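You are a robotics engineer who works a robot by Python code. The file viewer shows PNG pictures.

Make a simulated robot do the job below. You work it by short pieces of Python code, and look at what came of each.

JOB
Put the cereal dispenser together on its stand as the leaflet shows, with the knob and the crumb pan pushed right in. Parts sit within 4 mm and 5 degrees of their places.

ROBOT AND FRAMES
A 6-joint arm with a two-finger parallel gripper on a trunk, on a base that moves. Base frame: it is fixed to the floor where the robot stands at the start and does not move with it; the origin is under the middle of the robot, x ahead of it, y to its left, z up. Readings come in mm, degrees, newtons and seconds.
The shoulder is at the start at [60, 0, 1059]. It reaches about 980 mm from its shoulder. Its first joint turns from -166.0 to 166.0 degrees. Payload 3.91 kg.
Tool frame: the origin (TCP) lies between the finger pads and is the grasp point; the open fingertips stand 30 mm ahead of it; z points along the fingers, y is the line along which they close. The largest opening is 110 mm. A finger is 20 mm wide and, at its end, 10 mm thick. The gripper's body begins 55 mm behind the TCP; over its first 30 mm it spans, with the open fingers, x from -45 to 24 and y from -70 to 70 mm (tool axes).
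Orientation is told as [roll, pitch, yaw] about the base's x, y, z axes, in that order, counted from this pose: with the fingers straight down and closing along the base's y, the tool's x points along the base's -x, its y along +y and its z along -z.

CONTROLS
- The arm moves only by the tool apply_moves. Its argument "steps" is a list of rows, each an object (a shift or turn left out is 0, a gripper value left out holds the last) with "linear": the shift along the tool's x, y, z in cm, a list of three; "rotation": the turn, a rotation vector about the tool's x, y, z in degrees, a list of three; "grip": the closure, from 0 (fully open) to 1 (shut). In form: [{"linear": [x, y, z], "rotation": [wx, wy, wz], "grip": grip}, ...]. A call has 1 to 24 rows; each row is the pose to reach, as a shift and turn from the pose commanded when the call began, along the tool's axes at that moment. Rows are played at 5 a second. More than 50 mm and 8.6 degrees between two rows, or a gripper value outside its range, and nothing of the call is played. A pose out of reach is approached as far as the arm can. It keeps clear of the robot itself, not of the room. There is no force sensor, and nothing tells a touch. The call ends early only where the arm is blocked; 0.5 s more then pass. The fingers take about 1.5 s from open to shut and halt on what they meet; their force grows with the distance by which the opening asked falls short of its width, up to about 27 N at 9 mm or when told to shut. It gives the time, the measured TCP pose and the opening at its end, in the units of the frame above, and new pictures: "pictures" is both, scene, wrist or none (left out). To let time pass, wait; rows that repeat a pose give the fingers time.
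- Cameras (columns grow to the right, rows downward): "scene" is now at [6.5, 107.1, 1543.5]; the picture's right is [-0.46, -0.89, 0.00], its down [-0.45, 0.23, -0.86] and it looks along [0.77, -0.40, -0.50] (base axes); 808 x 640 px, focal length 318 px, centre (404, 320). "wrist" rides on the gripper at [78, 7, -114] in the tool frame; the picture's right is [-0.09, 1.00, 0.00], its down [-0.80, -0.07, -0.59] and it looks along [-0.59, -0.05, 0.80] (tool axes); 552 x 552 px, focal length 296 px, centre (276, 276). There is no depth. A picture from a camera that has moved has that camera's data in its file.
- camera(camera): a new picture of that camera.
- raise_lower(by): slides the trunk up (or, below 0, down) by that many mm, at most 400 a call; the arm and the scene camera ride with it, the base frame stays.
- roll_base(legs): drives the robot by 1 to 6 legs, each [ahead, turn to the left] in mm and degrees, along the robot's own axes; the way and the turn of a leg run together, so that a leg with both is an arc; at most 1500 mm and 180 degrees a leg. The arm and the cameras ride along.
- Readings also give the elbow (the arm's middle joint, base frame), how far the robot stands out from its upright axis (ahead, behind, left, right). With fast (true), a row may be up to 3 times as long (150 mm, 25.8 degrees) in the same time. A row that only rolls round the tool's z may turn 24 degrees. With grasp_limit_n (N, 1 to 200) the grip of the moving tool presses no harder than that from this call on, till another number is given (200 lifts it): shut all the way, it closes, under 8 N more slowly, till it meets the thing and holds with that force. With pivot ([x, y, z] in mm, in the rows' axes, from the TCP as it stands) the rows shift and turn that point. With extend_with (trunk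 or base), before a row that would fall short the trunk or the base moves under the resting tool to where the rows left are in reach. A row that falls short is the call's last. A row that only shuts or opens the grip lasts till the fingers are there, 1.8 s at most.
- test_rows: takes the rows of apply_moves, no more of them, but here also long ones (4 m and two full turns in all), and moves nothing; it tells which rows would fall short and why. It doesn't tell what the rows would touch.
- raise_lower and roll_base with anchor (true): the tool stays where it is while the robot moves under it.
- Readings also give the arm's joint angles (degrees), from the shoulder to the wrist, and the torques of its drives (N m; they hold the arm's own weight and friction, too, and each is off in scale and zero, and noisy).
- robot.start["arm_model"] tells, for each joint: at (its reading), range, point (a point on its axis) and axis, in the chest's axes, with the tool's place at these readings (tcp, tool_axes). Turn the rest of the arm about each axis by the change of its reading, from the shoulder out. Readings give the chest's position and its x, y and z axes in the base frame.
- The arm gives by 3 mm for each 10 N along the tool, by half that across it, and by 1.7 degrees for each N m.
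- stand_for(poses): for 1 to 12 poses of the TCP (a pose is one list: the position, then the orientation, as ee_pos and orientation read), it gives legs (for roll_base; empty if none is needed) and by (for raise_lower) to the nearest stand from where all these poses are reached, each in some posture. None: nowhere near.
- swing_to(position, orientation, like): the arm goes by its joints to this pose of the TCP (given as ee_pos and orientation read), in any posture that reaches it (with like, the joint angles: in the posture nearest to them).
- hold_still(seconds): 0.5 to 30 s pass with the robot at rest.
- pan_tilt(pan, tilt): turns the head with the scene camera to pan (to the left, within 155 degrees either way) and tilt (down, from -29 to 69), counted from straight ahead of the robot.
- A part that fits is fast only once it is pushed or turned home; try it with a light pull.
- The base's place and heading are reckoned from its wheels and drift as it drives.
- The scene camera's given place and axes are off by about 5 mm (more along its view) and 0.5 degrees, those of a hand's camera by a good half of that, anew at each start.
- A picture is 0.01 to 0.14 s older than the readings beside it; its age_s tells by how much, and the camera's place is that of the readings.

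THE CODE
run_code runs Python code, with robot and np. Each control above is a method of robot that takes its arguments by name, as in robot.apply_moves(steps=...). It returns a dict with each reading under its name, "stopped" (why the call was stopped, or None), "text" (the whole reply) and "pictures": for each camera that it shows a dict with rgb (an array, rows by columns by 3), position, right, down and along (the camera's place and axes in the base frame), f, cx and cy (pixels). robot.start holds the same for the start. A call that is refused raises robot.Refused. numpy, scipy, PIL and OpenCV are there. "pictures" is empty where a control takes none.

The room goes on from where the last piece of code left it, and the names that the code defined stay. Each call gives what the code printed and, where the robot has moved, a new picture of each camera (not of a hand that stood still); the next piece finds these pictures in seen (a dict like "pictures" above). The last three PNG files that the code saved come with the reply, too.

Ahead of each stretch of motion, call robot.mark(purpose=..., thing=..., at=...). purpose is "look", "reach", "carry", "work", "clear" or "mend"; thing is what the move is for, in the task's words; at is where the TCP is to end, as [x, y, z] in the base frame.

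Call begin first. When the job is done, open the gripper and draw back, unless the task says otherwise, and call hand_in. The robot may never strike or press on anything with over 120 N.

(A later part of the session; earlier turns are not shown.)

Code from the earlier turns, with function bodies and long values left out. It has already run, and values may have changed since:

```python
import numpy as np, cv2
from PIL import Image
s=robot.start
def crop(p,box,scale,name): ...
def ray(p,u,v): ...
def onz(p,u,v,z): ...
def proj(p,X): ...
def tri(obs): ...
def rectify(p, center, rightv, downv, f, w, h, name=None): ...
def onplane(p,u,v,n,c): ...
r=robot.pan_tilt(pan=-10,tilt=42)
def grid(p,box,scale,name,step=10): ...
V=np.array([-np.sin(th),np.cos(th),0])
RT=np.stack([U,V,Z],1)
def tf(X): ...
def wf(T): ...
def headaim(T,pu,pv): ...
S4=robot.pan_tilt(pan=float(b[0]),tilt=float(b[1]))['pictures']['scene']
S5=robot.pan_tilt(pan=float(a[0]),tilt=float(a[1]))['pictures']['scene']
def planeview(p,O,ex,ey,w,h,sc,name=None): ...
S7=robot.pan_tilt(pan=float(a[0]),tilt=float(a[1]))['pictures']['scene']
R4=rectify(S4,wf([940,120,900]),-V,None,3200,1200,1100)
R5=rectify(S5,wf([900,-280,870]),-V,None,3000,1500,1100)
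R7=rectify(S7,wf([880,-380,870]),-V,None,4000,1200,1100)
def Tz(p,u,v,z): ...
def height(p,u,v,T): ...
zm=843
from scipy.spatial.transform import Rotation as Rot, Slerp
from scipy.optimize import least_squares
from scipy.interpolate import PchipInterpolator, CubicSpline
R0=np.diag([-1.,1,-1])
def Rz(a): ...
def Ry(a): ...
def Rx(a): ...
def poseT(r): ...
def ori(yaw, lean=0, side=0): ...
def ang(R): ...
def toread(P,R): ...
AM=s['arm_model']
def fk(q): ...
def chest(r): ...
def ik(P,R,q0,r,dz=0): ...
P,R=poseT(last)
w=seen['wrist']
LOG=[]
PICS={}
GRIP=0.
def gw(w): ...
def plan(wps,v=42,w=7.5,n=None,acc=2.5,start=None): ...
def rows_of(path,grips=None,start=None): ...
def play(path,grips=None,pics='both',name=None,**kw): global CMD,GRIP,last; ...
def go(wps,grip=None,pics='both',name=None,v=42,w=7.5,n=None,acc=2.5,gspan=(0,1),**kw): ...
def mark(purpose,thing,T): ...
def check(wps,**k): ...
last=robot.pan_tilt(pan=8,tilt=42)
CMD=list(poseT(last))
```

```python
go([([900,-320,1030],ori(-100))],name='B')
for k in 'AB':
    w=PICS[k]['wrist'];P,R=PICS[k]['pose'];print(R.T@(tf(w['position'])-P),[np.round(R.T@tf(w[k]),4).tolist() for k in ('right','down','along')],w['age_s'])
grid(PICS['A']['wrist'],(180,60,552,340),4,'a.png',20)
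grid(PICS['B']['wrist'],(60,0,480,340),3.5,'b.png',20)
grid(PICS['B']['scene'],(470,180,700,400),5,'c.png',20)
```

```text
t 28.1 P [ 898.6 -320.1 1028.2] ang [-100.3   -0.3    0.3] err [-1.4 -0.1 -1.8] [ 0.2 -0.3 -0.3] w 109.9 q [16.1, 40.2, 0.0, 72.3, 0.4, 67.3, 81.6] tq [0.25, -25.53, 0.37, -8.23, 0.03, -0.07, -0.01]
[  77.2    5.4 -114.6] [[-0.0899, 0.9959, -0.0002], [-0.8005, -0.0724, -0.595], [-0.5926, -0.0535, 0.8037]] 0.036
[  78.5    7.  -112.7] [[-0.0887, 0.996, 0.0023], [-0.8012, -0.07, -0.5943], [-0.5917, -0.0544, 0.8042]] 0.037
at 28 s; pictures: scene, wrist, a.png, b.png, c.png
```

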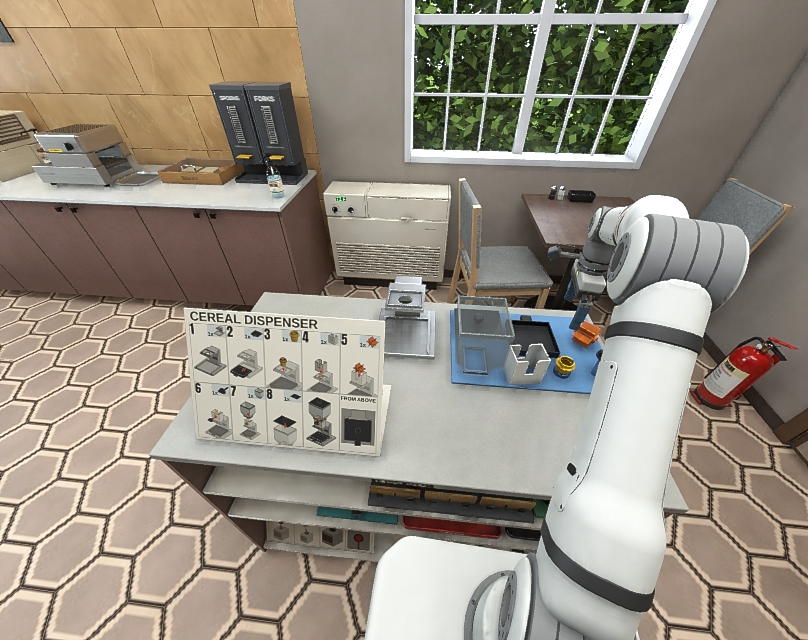

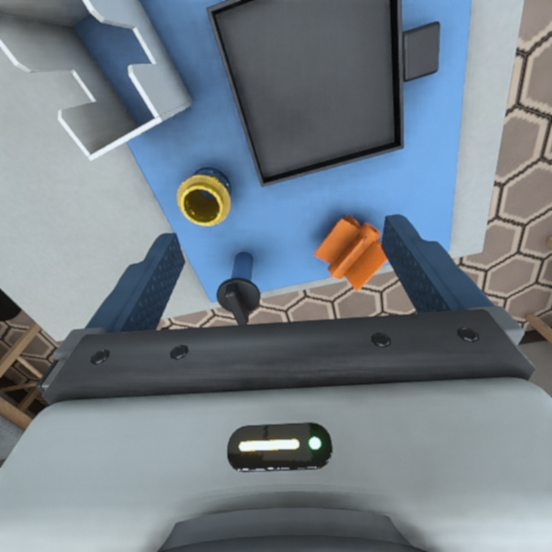

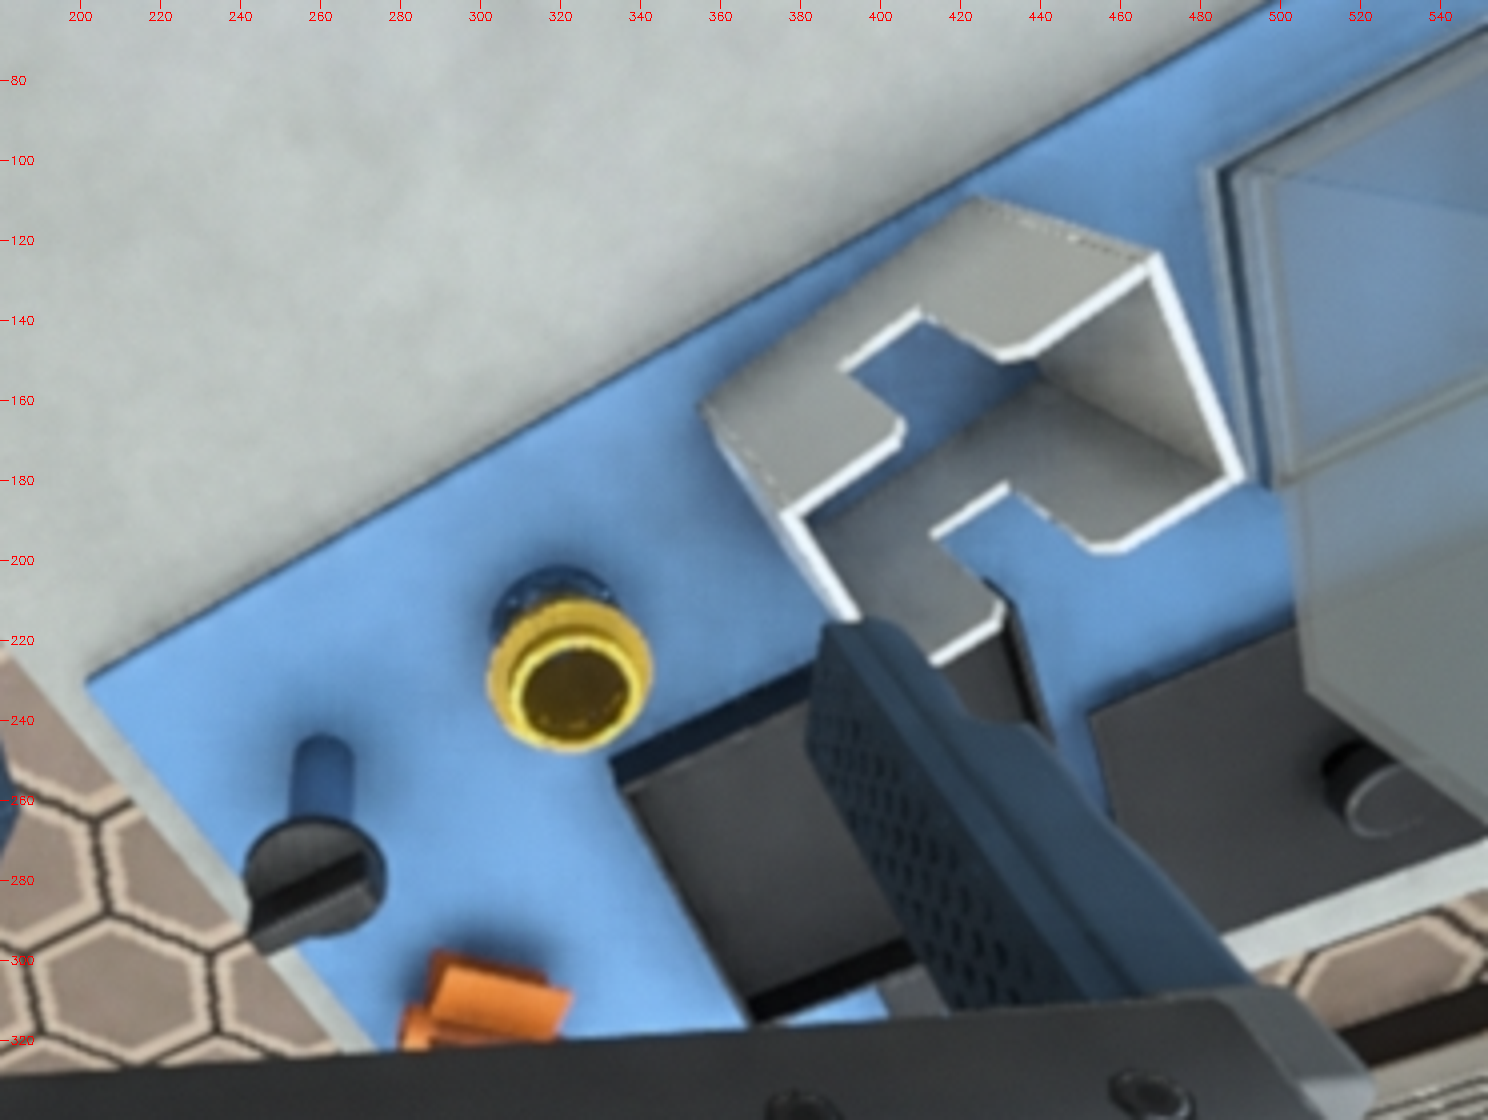

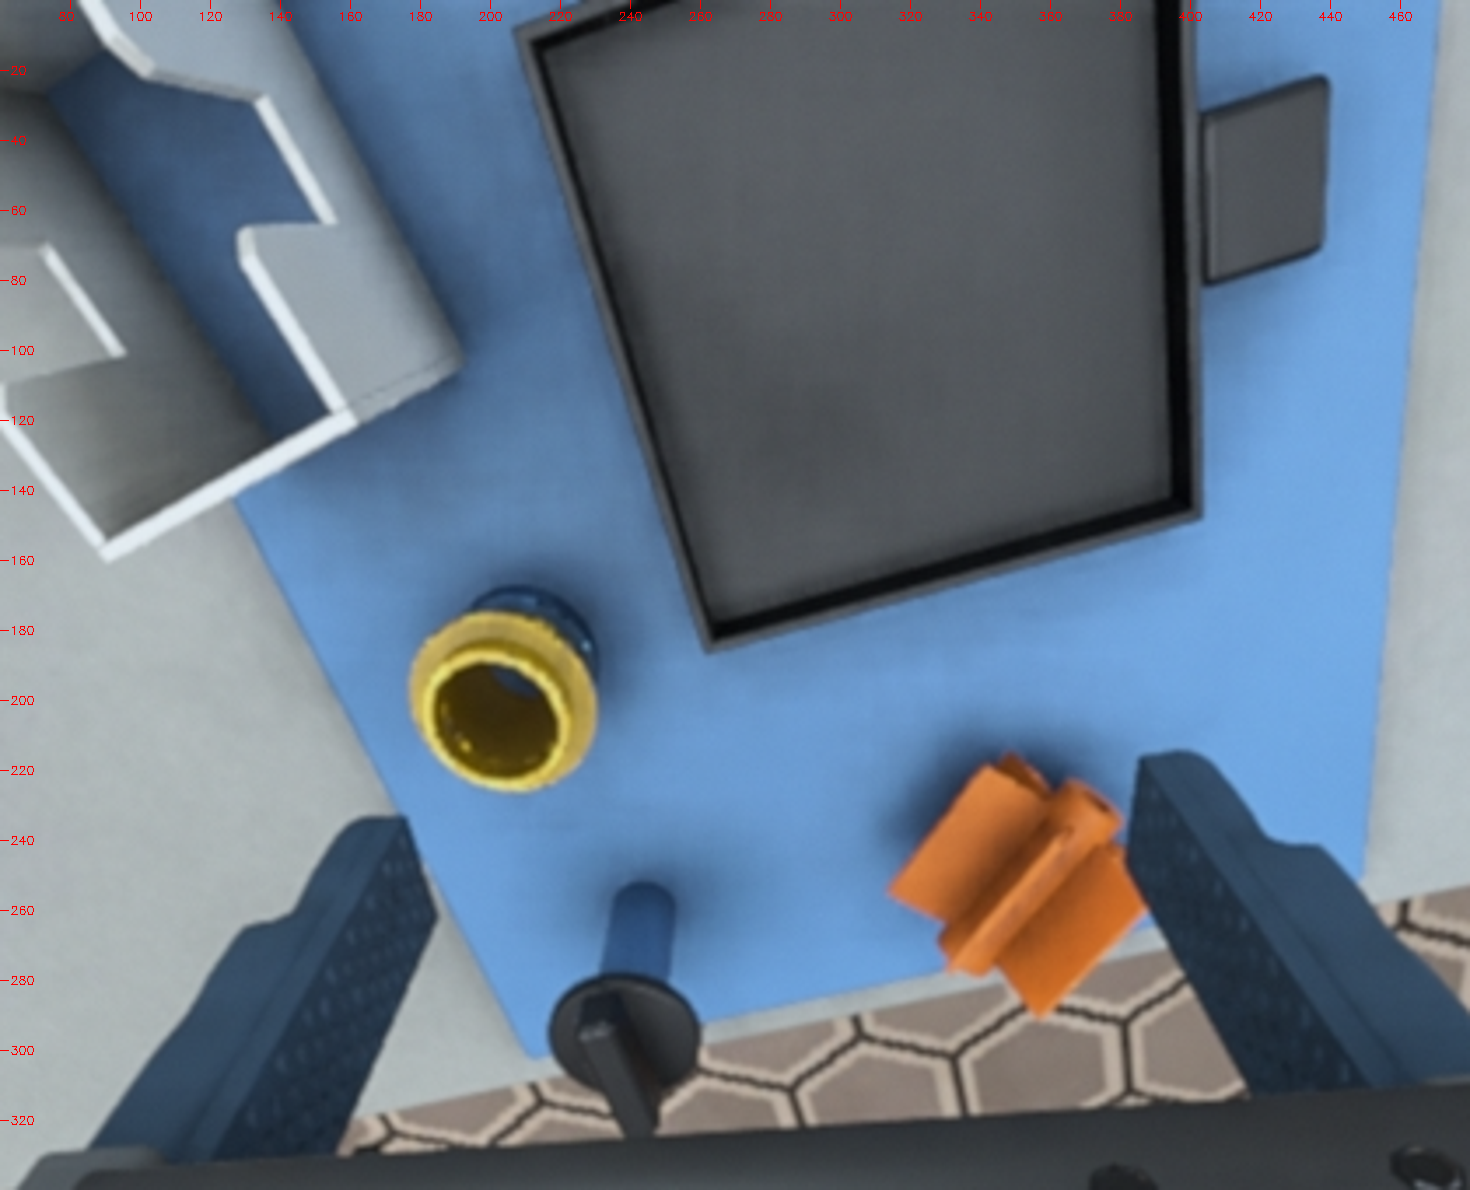

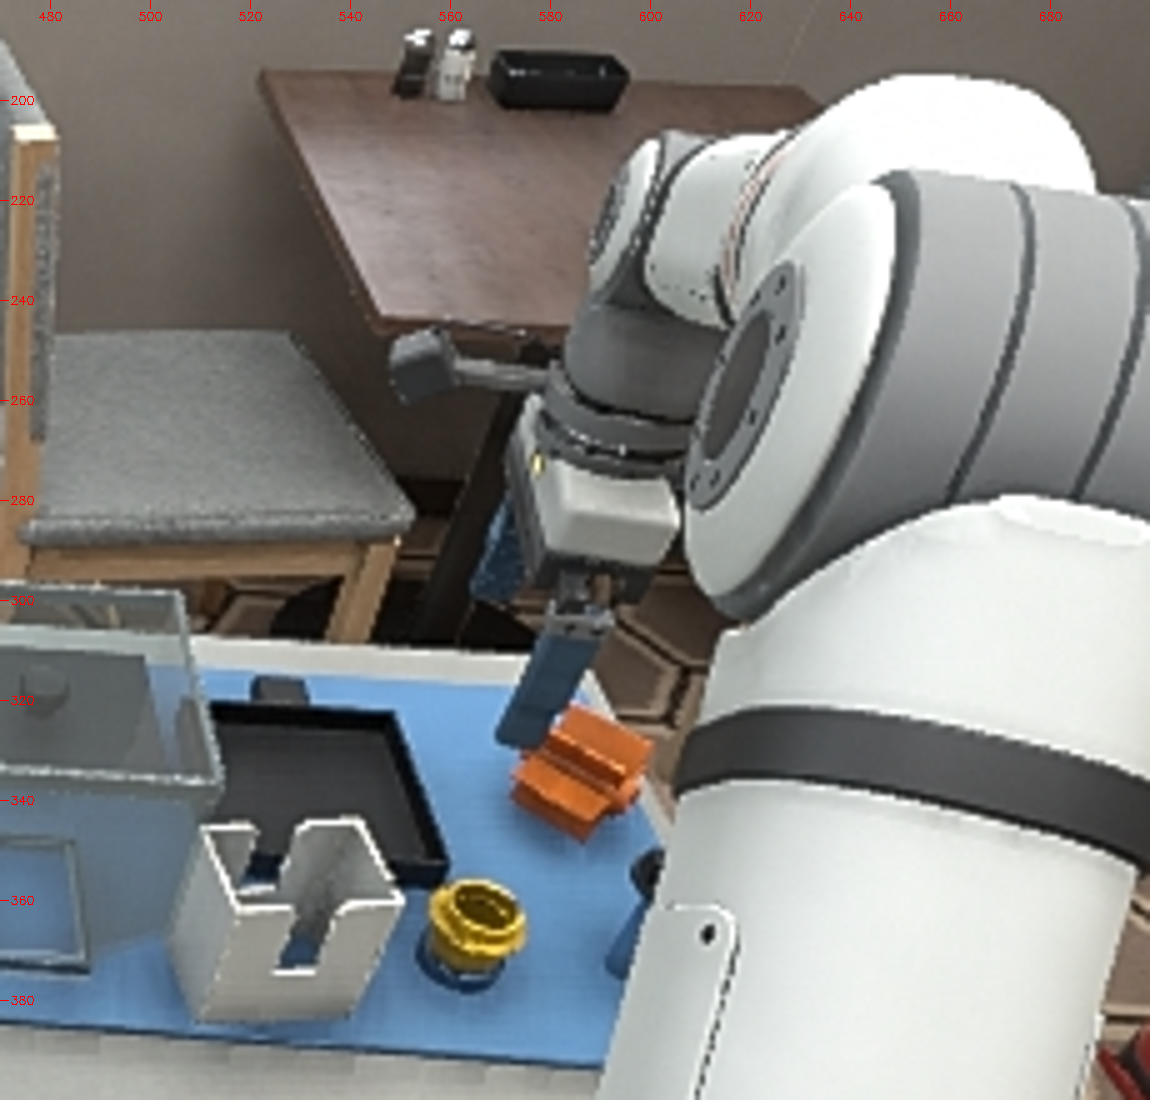

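```python
go([([1005,-305,1005],ori(-142))],name='C')
for k in 'C':
    w=PICS[k]['wrist'];P,R=PICS[k]['pose'];print(R.T@(tf(w['position'])-P),[np.round(R.T@tf(w[k]),4).tolist() for k in ('right','down','along')],w['age_s'])
grid(PICS['C']['wrist'],(60,0,480,340),3.5,'b.png',20)
grid(PICS['C']['wrist'],(270,220,390,330),9,'c.png',10)
```

```text
t 30.3 P [1005.6 -304.7 1006.1] ang [-142.    -0.2   -0.3] err [0.6 0.3 1.1] [ 0.4  0.  -0. ] w 109.9 q [12.3, 61.8, 0.0, 34.6, 0.3, 83.8, 127.2] tq [-0.34, -29.82, 0.8, -8.89, -0.02, 0.06, -0.01]
[  78.3    7.6 -113.3] [[-0.089, 0.996, 0.0022], [-0.8004, -0.0702, -0.5953], [-0.5928, -0.0547, 0.8034]] 0.038
at 30 s; pictures: scene, wrist, b.png, c.png
```

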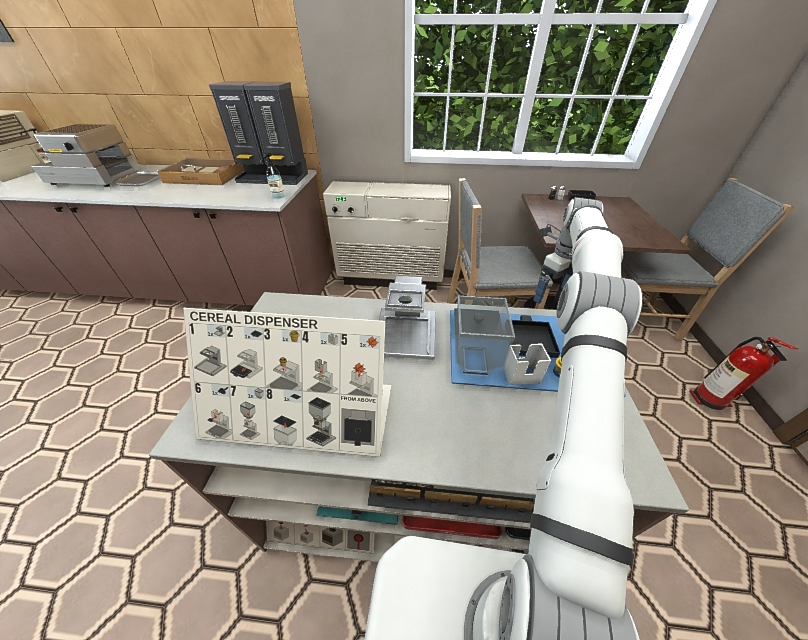

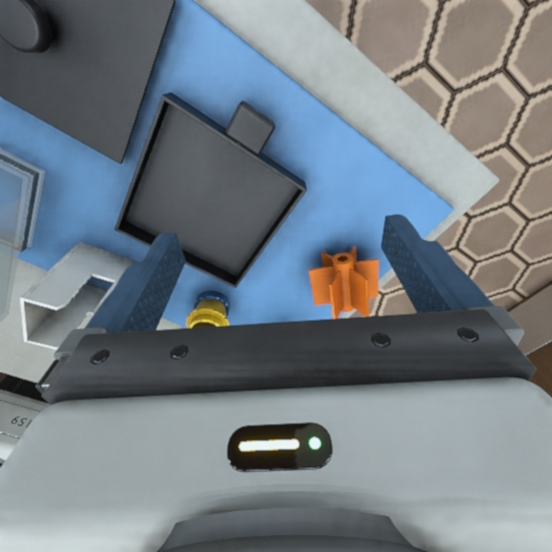

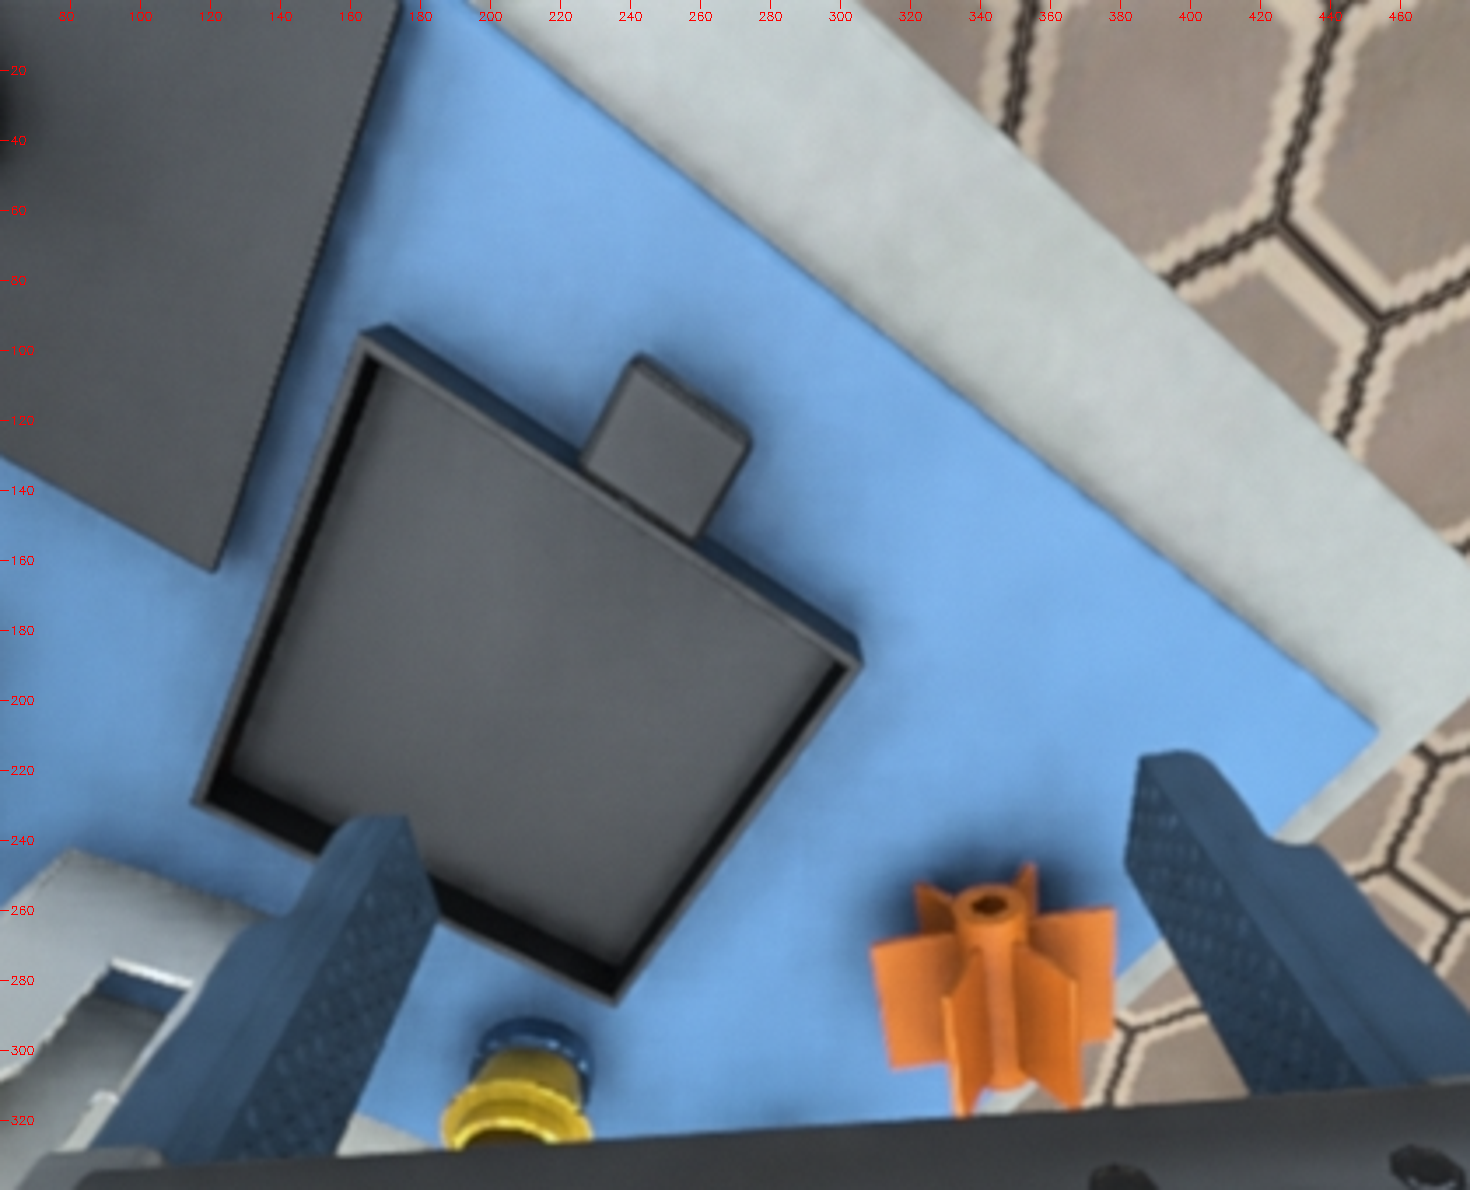

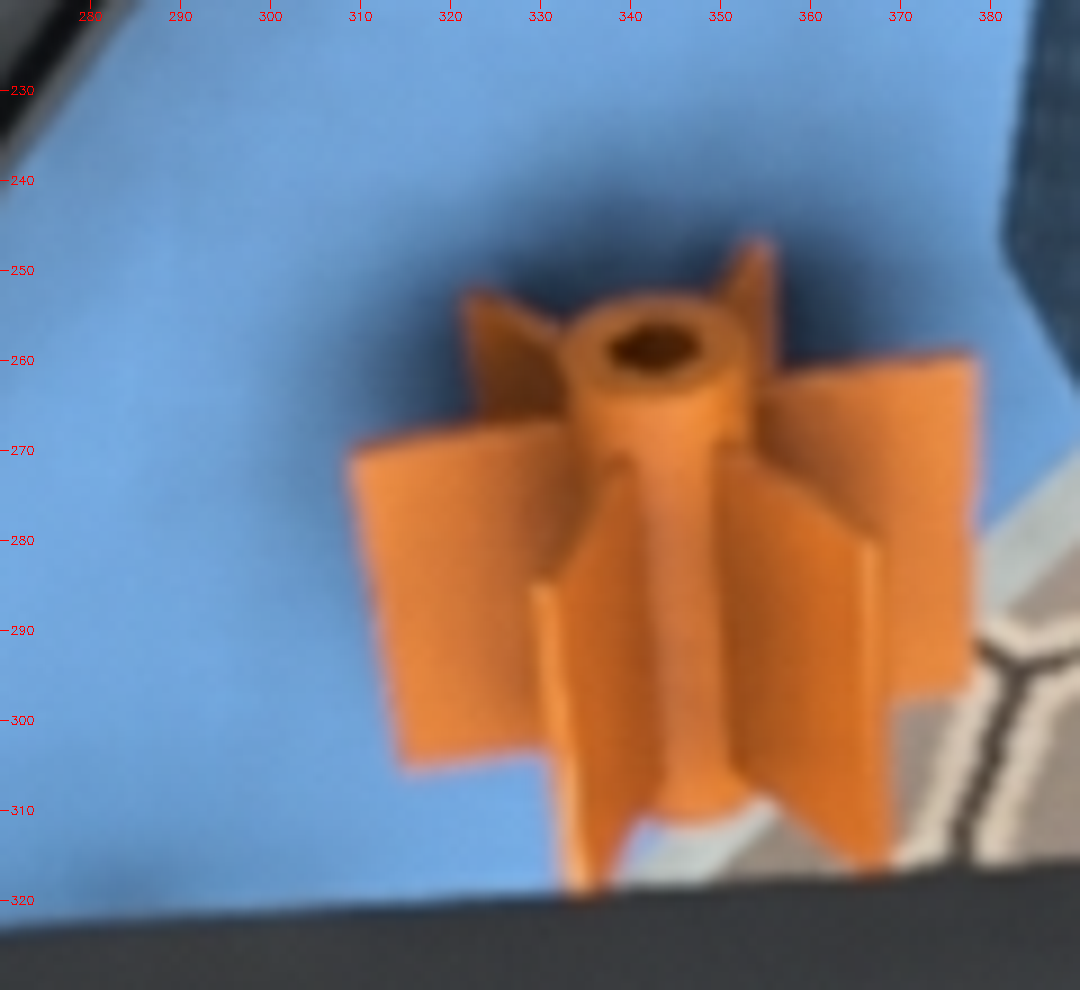

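```python
def gA(x,y): return (180+x/4,60+y/4)
def gB(x,y): return (60+x/3.5,y/3.5)
WA,WB,WC=[PICS[k]['wrist'] for k in 'ABC']
OBS={
'pan_nl':[('B',gB(514,31)),('C',gB(190,803))],
'pan_nr':[('A',gA(622,790)),('B',gB(707,654)),('C',gB(616,1007))],
'pan_fr':[('B',gB(1203,518)),('C',gB(864,663))],
'tab_l':[('B',gB(1329,75)),('C',gB(637,360))],
'tab_r':[('B',gB(1324,251)),('C',gB(750,447))],
'mat_fr':[('A',gA(86,683)),('B',gB(531,1059))],
'mat_br':[('C',gB(1379,731))],
'hou_tfr':[('A',gA(779,514)),('B',gB(105,562))],
'hou_bbr':[('B',gB(464,363))],
'spout_top':[('A',gA(576,690)),('B',gB(495,720))],
'lid_nr':[('A',gA(1088,715)),('C',gB(215,573))],
}
for n,o in OBS.items():
    if len(o)>1:
        X,e=tri([(PICS[k]['wrist'],*uv) for k,uv in o]);print(n,tf(X),e)
print([Tz(WC,*gB(*q),861) for q in [(362,333),(864,663),(616,1007),(190,803)]])
print([Tz(WB,*gB(*q),861) for q in [(1203,518),(707,654),(514,31)]])
```

```text
pan_nl [ 882.  -205.3  873.9] [array([-0.1, -0.7]), array([0.3, 0.2])]
pan_nr [ 883.2 -331.4  875.2] [array([-0.8,  0.2]), array([ 0.7, -0.4]), array([-0.9,  0.1])]
pan_fr [1009.2 -332.9  871.2] [array([0. , 0.1]), array([-0.1, -0.1])]
tab_l [1035.3 -254.5  870.1] [array([-0.1,  0.8]), array([-0.5, -0.5])]
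tab_r [1034.6 -283.6  872.8] [array([ 0.1, -0.2]), array([0.1, 0.1])]
mat_fr [ 772.1 -467.8  851.7] [array([ 0. , -0.1]), array([0.1, 0.1])]
hou_tfr [ 789.  -263.7  941.6] [array([ 0., -0.]), array([ 0., -0.])]
spout_top [ 830.1 -325.9  898.1] [array([-0.1,  0.1]), array([-0.1, -0.2])]
lid_nr [ 940.3 -190.8  864.3] [array([-0.3,  0.1]), array([-0.5, -0.2])]
[array([1006.3, -202.7,  861. ]), array([1006.6, -335.9,  861. ]), array([ 872.8, -336.2,  861. ]), array([ 872. , -201.9,  861. ])]
[array([1012.6, -336.1,  861. ]), array([ 880.5, -336.2,  861. ]), array([ 880.2, -203.8,  861. ])]
at 30 s; pictures: none, as the robot has not moved
```

```python
go([([1031,-269,955],ori(-180,4))],grip=gw(56),name='D')
for k in 'D':
    w=PICS[k]['wrist'];P,R=PICS[k]['pose'];print(R.T@(tf(w['position'])-P),[np.round(R.T@tf(w[k]),4).tolist() for k in ('right','down','along')],w['age_s'])
grid(PICS['D']['wrist'],(100,80,460,340),4,'b.png',20)
grid(PICS['C']['wrist'],(150,200,420,280),5.5,'c.png',10)
```

```text
t 32.1 P [1027.  -272.2  959.7] ang [-176.8    3.3   -0.3] err [-4.  -3.2  4.7] [ 0.3 -0.7  3.2] w 62.7 q [9.3, 76.8, 0.0, 10.7, -0.6, 95.9, 164.8] tq [-0.09, -31.12, 0.55, -8.52, -0.02, -0.01, -0.07]
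[  78.5    7.  -113.2] [[-0.0866, 0.9962, 0.0001], [-0.8006, -0.0696, -0.5952], [-0.593, -0.0517, 0.8035]] 0.036
at 32 s; pictures: scene, wrist, b.png, c.png
```

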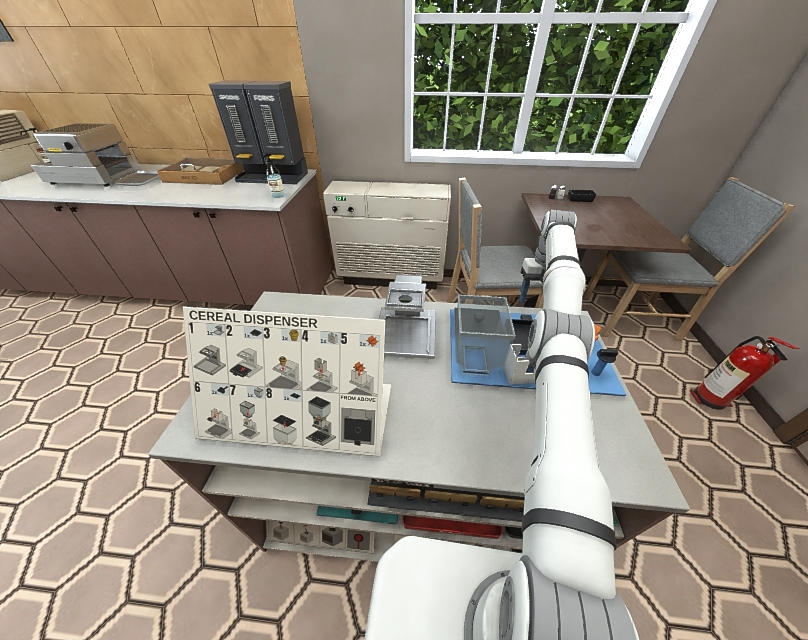

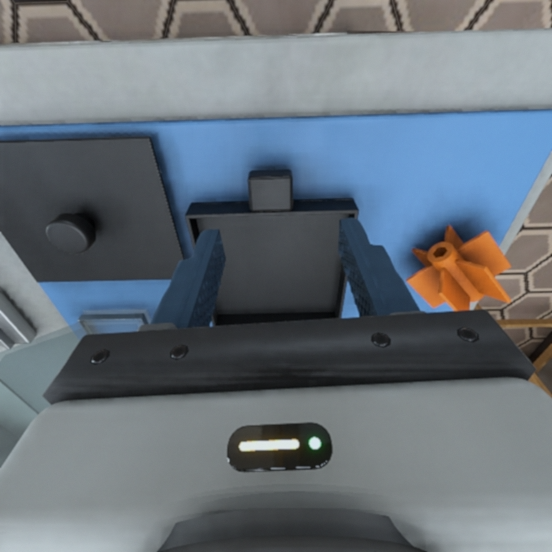

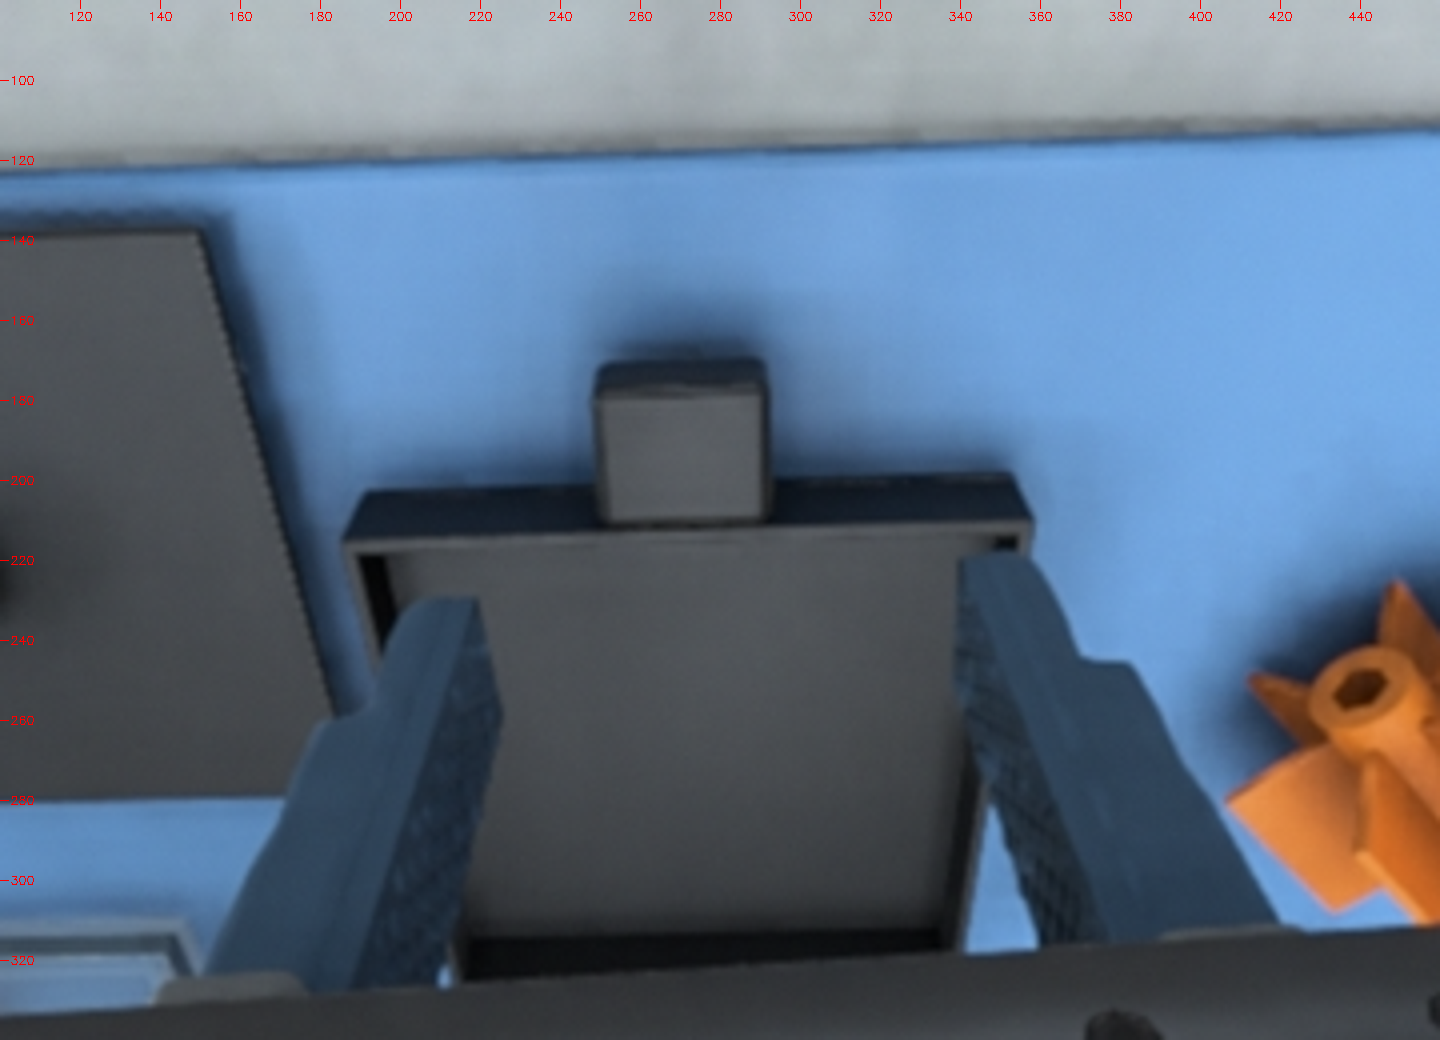

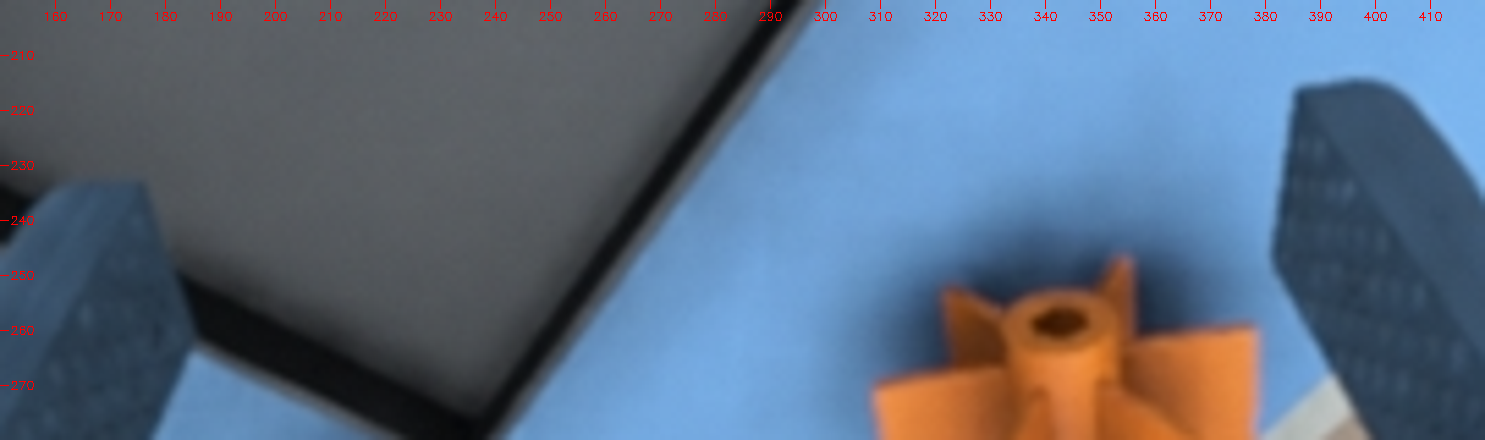

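```python
print(last['text'])
def gD(x,y): return (100+x/4,80+y/4)
def gC2(x,y): return (150+x/5.5,200+y/5.5)
OBS['pan_fl']=[('C',gB(362,333)),('D',gD(342,540))]
OBS['pan_fr']+= [('D',gD(1035,521))]
OBS['pan_flb']=[('C',gB(388,323)),('D',gD(364,491))]
OBS['pan_frb']=[('C',gB(856,634)),('D',gD(1013,472))]
OBS['lid_fr']=[('D',gD(201,233))]
FING=[((10,55,30),gC2(1296,88)),((-10,55,30),gC2(1271,256)),((10,-55,30),gC2(144,182)),((-10,-55,30),gC2(196,340)),
      ((10,31.35,30),gD(960,558)),((-10,31.35,30),gD(954,684)),((10,-31.35,30),gD(476,598)),((-10,-31.35,30),gD(503,716))]
cs=[];rs=[]
for k in 'ABCD':
    w=PICS[k]['wrist'];P,R=PICS[k]['pose'];cs.append(R.T@(tf(w['position'])-P));rs.append(np.stack([R.T@tf(w[a]) for a in ('right','down','along')],1))
C0=np.mean(cs,0);M0=Rot.from_matrix(np.array(rs)).mean().as_matrix();print(C0,M0.round(4).tolist())
def pc(c,M,X):
    x=(np.atleast_2d(X)-c)@M;return 276+296*x[:,:2]/x[:,2:]
for X,uv in FING: print(X,np.array(uv),pc(C0,M0,np.array(X))[0]-uv)
```

```text
t: 32.1
ee_pos: [887.0, -584.8, 959.7]
orientation: [-0.3, -3.3, 164.7]
gripper_width: 62.7
joint angles: [9.3, 76.8, 0.0, 10.7, -0.6, 95.9, 164.8]
joint torques: [-0.09, -31.12, 0.55, -8.52, -0.02, -0.01, -0.07]
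elbow: [580.6, -404.7, 1111.5]
out of reach, approached as far as the arm can: row 7 (row 7: the arm is stretched; short by 5.0 mm and 2.0 degrees)
joints allow a turn about the tool's z of: [0.0, -330.0]
trunk travel left (down, up): [-484.0, 126.0]
robot x, y, heading: [180.5, -178.1, -21.1]
stands out: [914.0, 260.0, 263.0, 263.0]
chest position: [181.2, -181.9, 1056.2]
chest axes: [[0.9335, -0.3586, -0.0005], [0.3586, 0.9335, 0.0001], [0.0005, -0.0002, 1.0]]
head pan, tilt: [7.9, 41.9]
[  78.1    6.7 -113.4] [[-0.0886, -0.8007, -0.5925], [0.9961, -0.0705, -0.0536], [0.0011, -0.5949, 0.8038]]
(10, 55, 30) [385.6 216. ] [-4.7 -6.1]
(-10, 55, 30) [381.1 246.5] [-4.5 -3.2]
(10, -55, 30) [176.2 233.1] [-3.2 -6.3]
(-10, -55, 30) [185.6 261.8] [-2.4 -3.9]
(10, 31.35, 30) [340.  219.5] [-5.1 -5.9]
(-10, 31.35, 30) [338.5 251. ] [-4.7 -4.4]
(10, -31.35, 30) [219.  229.5] [-2.6 -6.2]
(-10, -31.35, 30) [225.8 259. ] [-2.1 -4.1]
at 32 s; pictures: none, as the robot has not moved
```

```python
def campose(k,mode='avg'):
    w=PICS[k]['wrist'];P,R=PICS[k]['pose']
    Mg=np.stack([tf(w[a]) for a in ('right','down','along')],1);Rg=Rot.from_matrix(Mg@M0.T).as_matrix();Pg=tf(w['position'])-Rg@C0
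    if mode=='cam': return Pg,Rg
    if mode=='ee': return P,R
    return (P+Pg)/2,Rot.from_matrix(np.array([R,Rg])).mean().as_matrix()
def ba(OBS,mode,sp=.5,sr=.1,verbose=True):
    names=[n for n,o in OBS.items() if len(o)>1];ks=sorted({k for n in names for k,_ in OBS[n]})
    X0=np.array([tf(tri([(PICS[k]['wrist'],*uv) for k,uv in OBS[n]])[0]) for n in names])
    base={k:campose(k,mode) for k in ks}
    def un(x):
        return C0+x[:3],M0@Rot.from_rotvec(np.radians(x[3:6])).as_matrix(),x[6],x[7:7+6*len(ks)].reshape(-1,6),x[7+6*len(ks):].reshape(-1,3)
    def f(x,parts=False):
        c,M,hw,d,X=un(x);rf=[];ro=[]
        for Y,uv in FING: rf+=list((pc(c,M,np.array([Y[0]/10*(10+hw),Y[1],Y[2]]))[0]-uv)/.7)
        for n,Y in zip(names,X):
            for k,uv in OBS[n]:
                P,R=base[k];e=d[ks.index(k)];P=P+e[:3];R=Rot.from_rotvec(np.radians(e[3:])).as_matrix()@R
                ro+=list((pc(c,M,R.T@(Y-P))[0]-uv)/.5)
        pr=np.r_[x[:3]/3.5,x[3:6]/.35,hw/1,(d/np.r_[[sp]*3,[sr]*3]).ravel()]
        if parts: return np.array(rf),np.array(ro),pr
        return np.r_[rf,ro,pr]
    o=least_squares(f,np.r_[np.zeros(7+6*len(ks)),X0.ravel()],loss='soft_l1',f_scale=2)
    c,M,hw,d,X=un(o.x);cov=np.linalg.inv(o.jac.T@o.jac)
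    print(mode,'cost',round(o.cost,1),'dc',o.x[:3],'dr',o.x[3:6].round(2).tolist(),'hw',round(hw,2),'sd',np.sqrt(np.diag(cov))[:6].round(2).tolist())
    if verbose:
        print(f(o.x,True)[0]*.7)
        for n,Y in zip(names,X): print(n,Y)
        print({k:e.round(2).tolist() for k,e in zip(ks,d)})
    return c,M,dict(zip(ks,d)),dict(zip(names,X))
for m in ('cam','ee'): ba(OBS,m,.1,.02,False)
cal=ba(OBS,'avg')
```

```text
cam cost 15.2 dc [ 0.9 -3.   3.2] dr [0.2, 0.37, 0.05] hw -0.71 sd [0.58, 0.35, 0.43, 0.17, 0.08, 0.14]
ee cost 16.7 dc [ 0.3 -2.3  2.2] dr [0.55, 0.13, -0.01] hw -0.69 sd [0.6, 0.35, 0.43, 0.18, 0.08, 0.14]
avg cost 10.5 dc [ 0.7 -2.5  2.8] dr [0.33, 0.2, 0.05] hw -0.7 sd [0.69, 0.47, 0.53, 0.24, 0.14, 0.15]
[ 0.1 -0.   0.2  0.6 -0.4 -0.2 -0.5  0.2 -0.7  0.2 -0.5 -0.5  0.7 -0.1
  0.5 -0.1]
pan_nl [ 880.8 -203.   868.4]
pan_nr [ 881.7 -330.5  868.6]
pan_fr [1009.3 -330.9  867. ]
tab_l [1035.4 -252.1  866.9]
tab_r [1034.8 -281.4  869. ]
mat_fr [ 770.2 -468.4  843.8]
hou_tfr [ 786.7 -262.4  936.4]
spout_top [ 828.4 -325.1  891.6]
lid_nr [ 939.1 -188.2  857.9]
pan_fl [1008.2 -201.9  864.6]
pan_flb [1008.  -201.2  843.4]
pan_frb [1009.2 -330.8  845.9]
{'A': [-0.16, 0.16, 0.06, 0.0, 0.01, -0.02], 'B': [0.42, 0.03, -0.17, 0.03, -0.03, 0.01], 'C': [-0.16, -0.11, 0.11, -0.02, 0.01, 0.03], 'D': [-0.07, -0.07, 0.0, -0.0, 0.0, 0.0]}
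at 32 s; pictures: none, as the robot has not moved
```

```python
CC,MC=cal[0],cal[1]
def wcam(k,d=None):
    P,R=campose(k)
    if d is not None: P=P+d[:3];R=Rot.from_rotvec(np.radians(d[3:])).as_matrix()@R
    M=R@MC
    return dict(rgb=PICS[k]['wrist']['rgb'],position=RT@(P+R@CC),right=RT@M[:,0],down=RT@M[:,1],along=RT@M[:,2],f=296.,cx=276.,cy=276.)
CMD=list(poseT(last));GRIP=gw(62.7)
go([([1028,-266.5,907],ori(-176.3,4))],grip=gw(52),name='E',v=25)
E=wcam('E')
def overlay(p,segs,box,scale,name,col=(255,0,0),pts=(),step=20,gain=None):
    im=Image.fromarray(p['rgb']).crop(box)
    im=np.array(im.resize((int(im.width*scale),int(im.height*scale)),Image.BICUBIC))
    if gain: im=(255*(im/255.)**gain).astype(np.uint8)
    im=np.ascontiguousarray(im)
    for a,b in segs:
        q=(proj(p,np.array([wf(a),wf(b)]))-box[:2])*scale
        if np.abs(q).max()<1e4: cv2.line(im,tuple((q[0]*16-8).astype(int).tolist()),tuple((q[1]*16-8).astype(int).tolist()),col,1,cv2.LINE_AA,4)
    for a in pts:
        q=(proj(p,wf(a))[0]-box[:2])*scale;cv2.drawMarker(im,(int(q[0]),int(q[1])),(0,255,0),cv2.MARKER_CROSS,10,1)
    Image.fromarray(im).save(name)
def rect(u0,u1,v0,v1,z): 
    c=[[u0,v0,z],[u1,v0,z],[u1,v1,z],[u0,v1,z]];return [(c[i],c[(i+1)%4]) for i in range(4)]
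overlay(E,rect(881,1009,-331,-202,867)+rect(1009,1035,-281.5,-251.5,866)+rect(1009,1009,-331,-202,844.5),(120,120,440,340),4,'a.png')
```

```text
t 34.1 P [1027.2 -266.8  906.2] ang [-176.1    4.4    0.3] err [-0.8 -0.3 -0.8] [-0.3  0.4  0.2] w 51.8 q [8.6, 75.6, 0.0, 22.2, -1.3, 86.3, 165.2] tq [0.19, -30.79, 0.66, -8.2, -0.07, 0.03, -0.02]
at 34 s; pictures: scene, wrist, a.png
```

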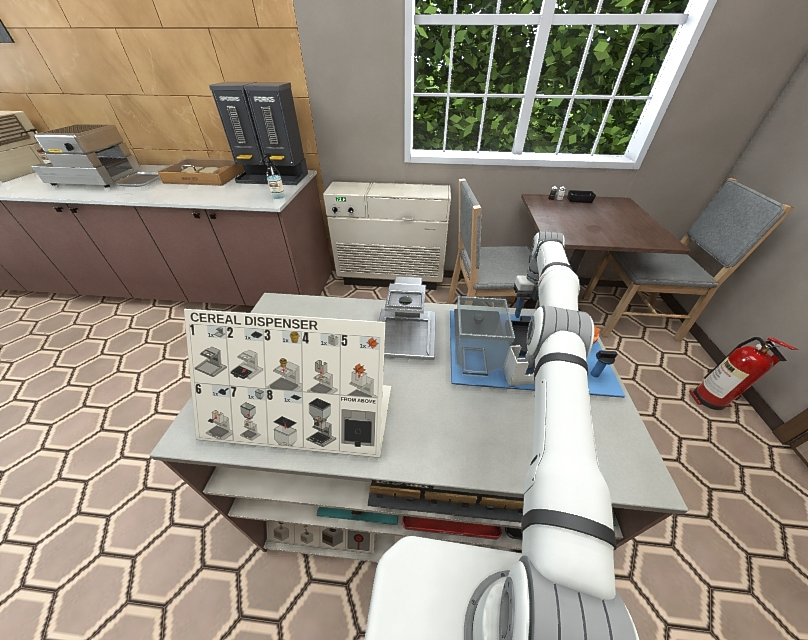

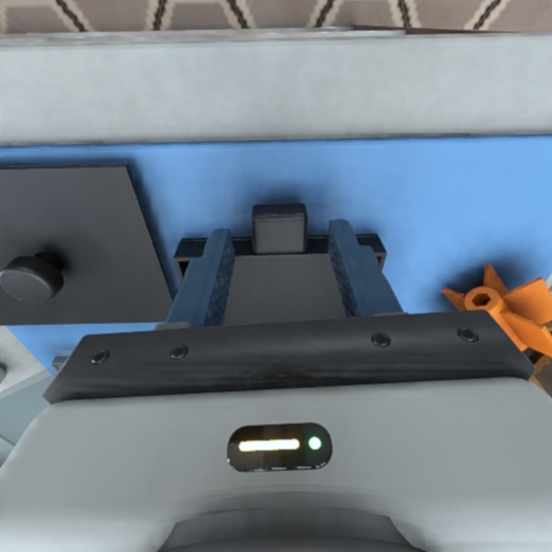

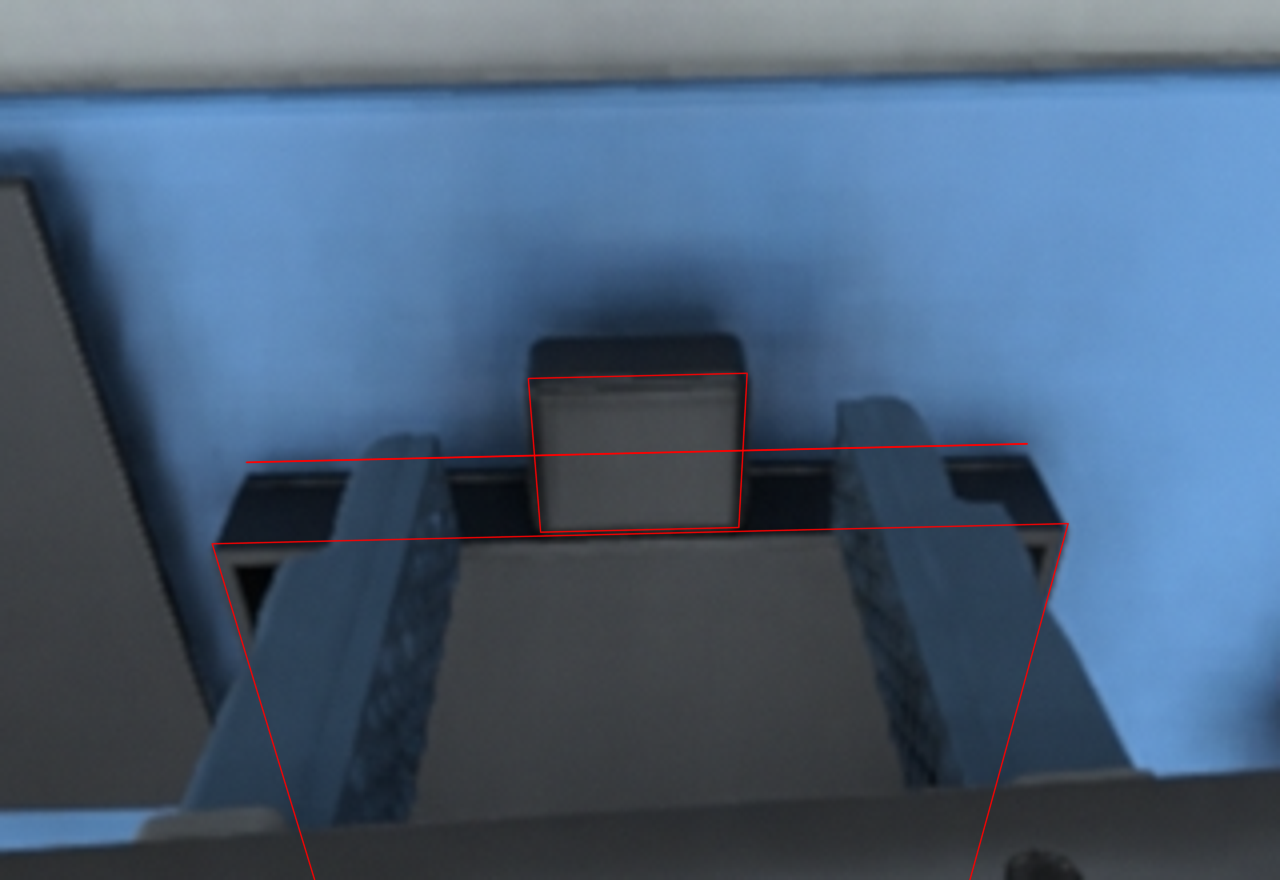

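```python
def gE(x,y): return (120+x/4,120+y/4)
OBS['pan_fl']+=[('E',gE(213,546))];OBS['pan_fr']+=[('E',gE(1066,526))]
OBS['pan_flb']+=[('E',gE(247,476))];OBS['pan_frb']+=[('E',gE(1027,456))]
OBS['lid_fr']+=[('E',gE(29,181))]
FING+=[((10,25.9,30),gE(837,402)),((10,-25.9,30),gE(440,436))]
cal=ba(OBS,'avg');CC,MC=cal[0],cal[1]
E=wcam('E',cal[2]['E']);D=wcam('D',cal[2]['D'])
overlay(E,[],(430,250,552,350),10,'a.png');overlay(D,[],(400,215,522,315),10,'b.png')
```

```text
avg cost 14.3 dc [ 0.9 -2.6  2.9] dr [0.25, 0.22, 0.04] hw -0.71 sd [0.61, 0.45, 0.48, 0.21, 0.14, 0.14]
[ 0.1  0.1  0.2  0.7 -0.3 -0.2 -0.4  0.2 -0.6  0.3 -0.4 -0.5  0.7 -0.1
  0.5 -0.1 -0.5  0.2 -0.  -0.4]
pan_nl [ 880.8 -203.1  868.5]
pan_nr [ 881.8 -330.5  868.9]
pan_fr [1009.2 -330.8  867.4]
tab_l [1035.3 -252.1  867. ]
tab_r [1034.7 -281.4  869.1]
mat_fr [ 770.3 -468.4  844.2]
hou_tfr [ 786.8 -262.5  936.4]
spout_top [ 828.5 -325.2  891.8]
lid_nr [ 939.2 -188.4  858.2]
pan_fl [1008.6 -202.2  866.5]
pan_flb [1008.8 -202.4  847.3]
pan_frb [1009.7 -330.   848.5]
lid_fr [1059.  -186.4  852.4]
{'A': [-0.18, 0.18, 0.04, 0.0, 0.02, -0.02], 'B': [0.46, 0.08, -0.18, 0.04, -0.03, 0.02], 'C': [-0.17, -0.07, 0.04, -0.03, 0.01, 0.03], 'D': [-0.41, -0.0, 0.19, 0.01, 0.04, 0.02], 'E': [0.32, -0.19, -0.09, -0.01, -0.02, -0.01]}
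at 34 s; pictures: a.png, b.png
```

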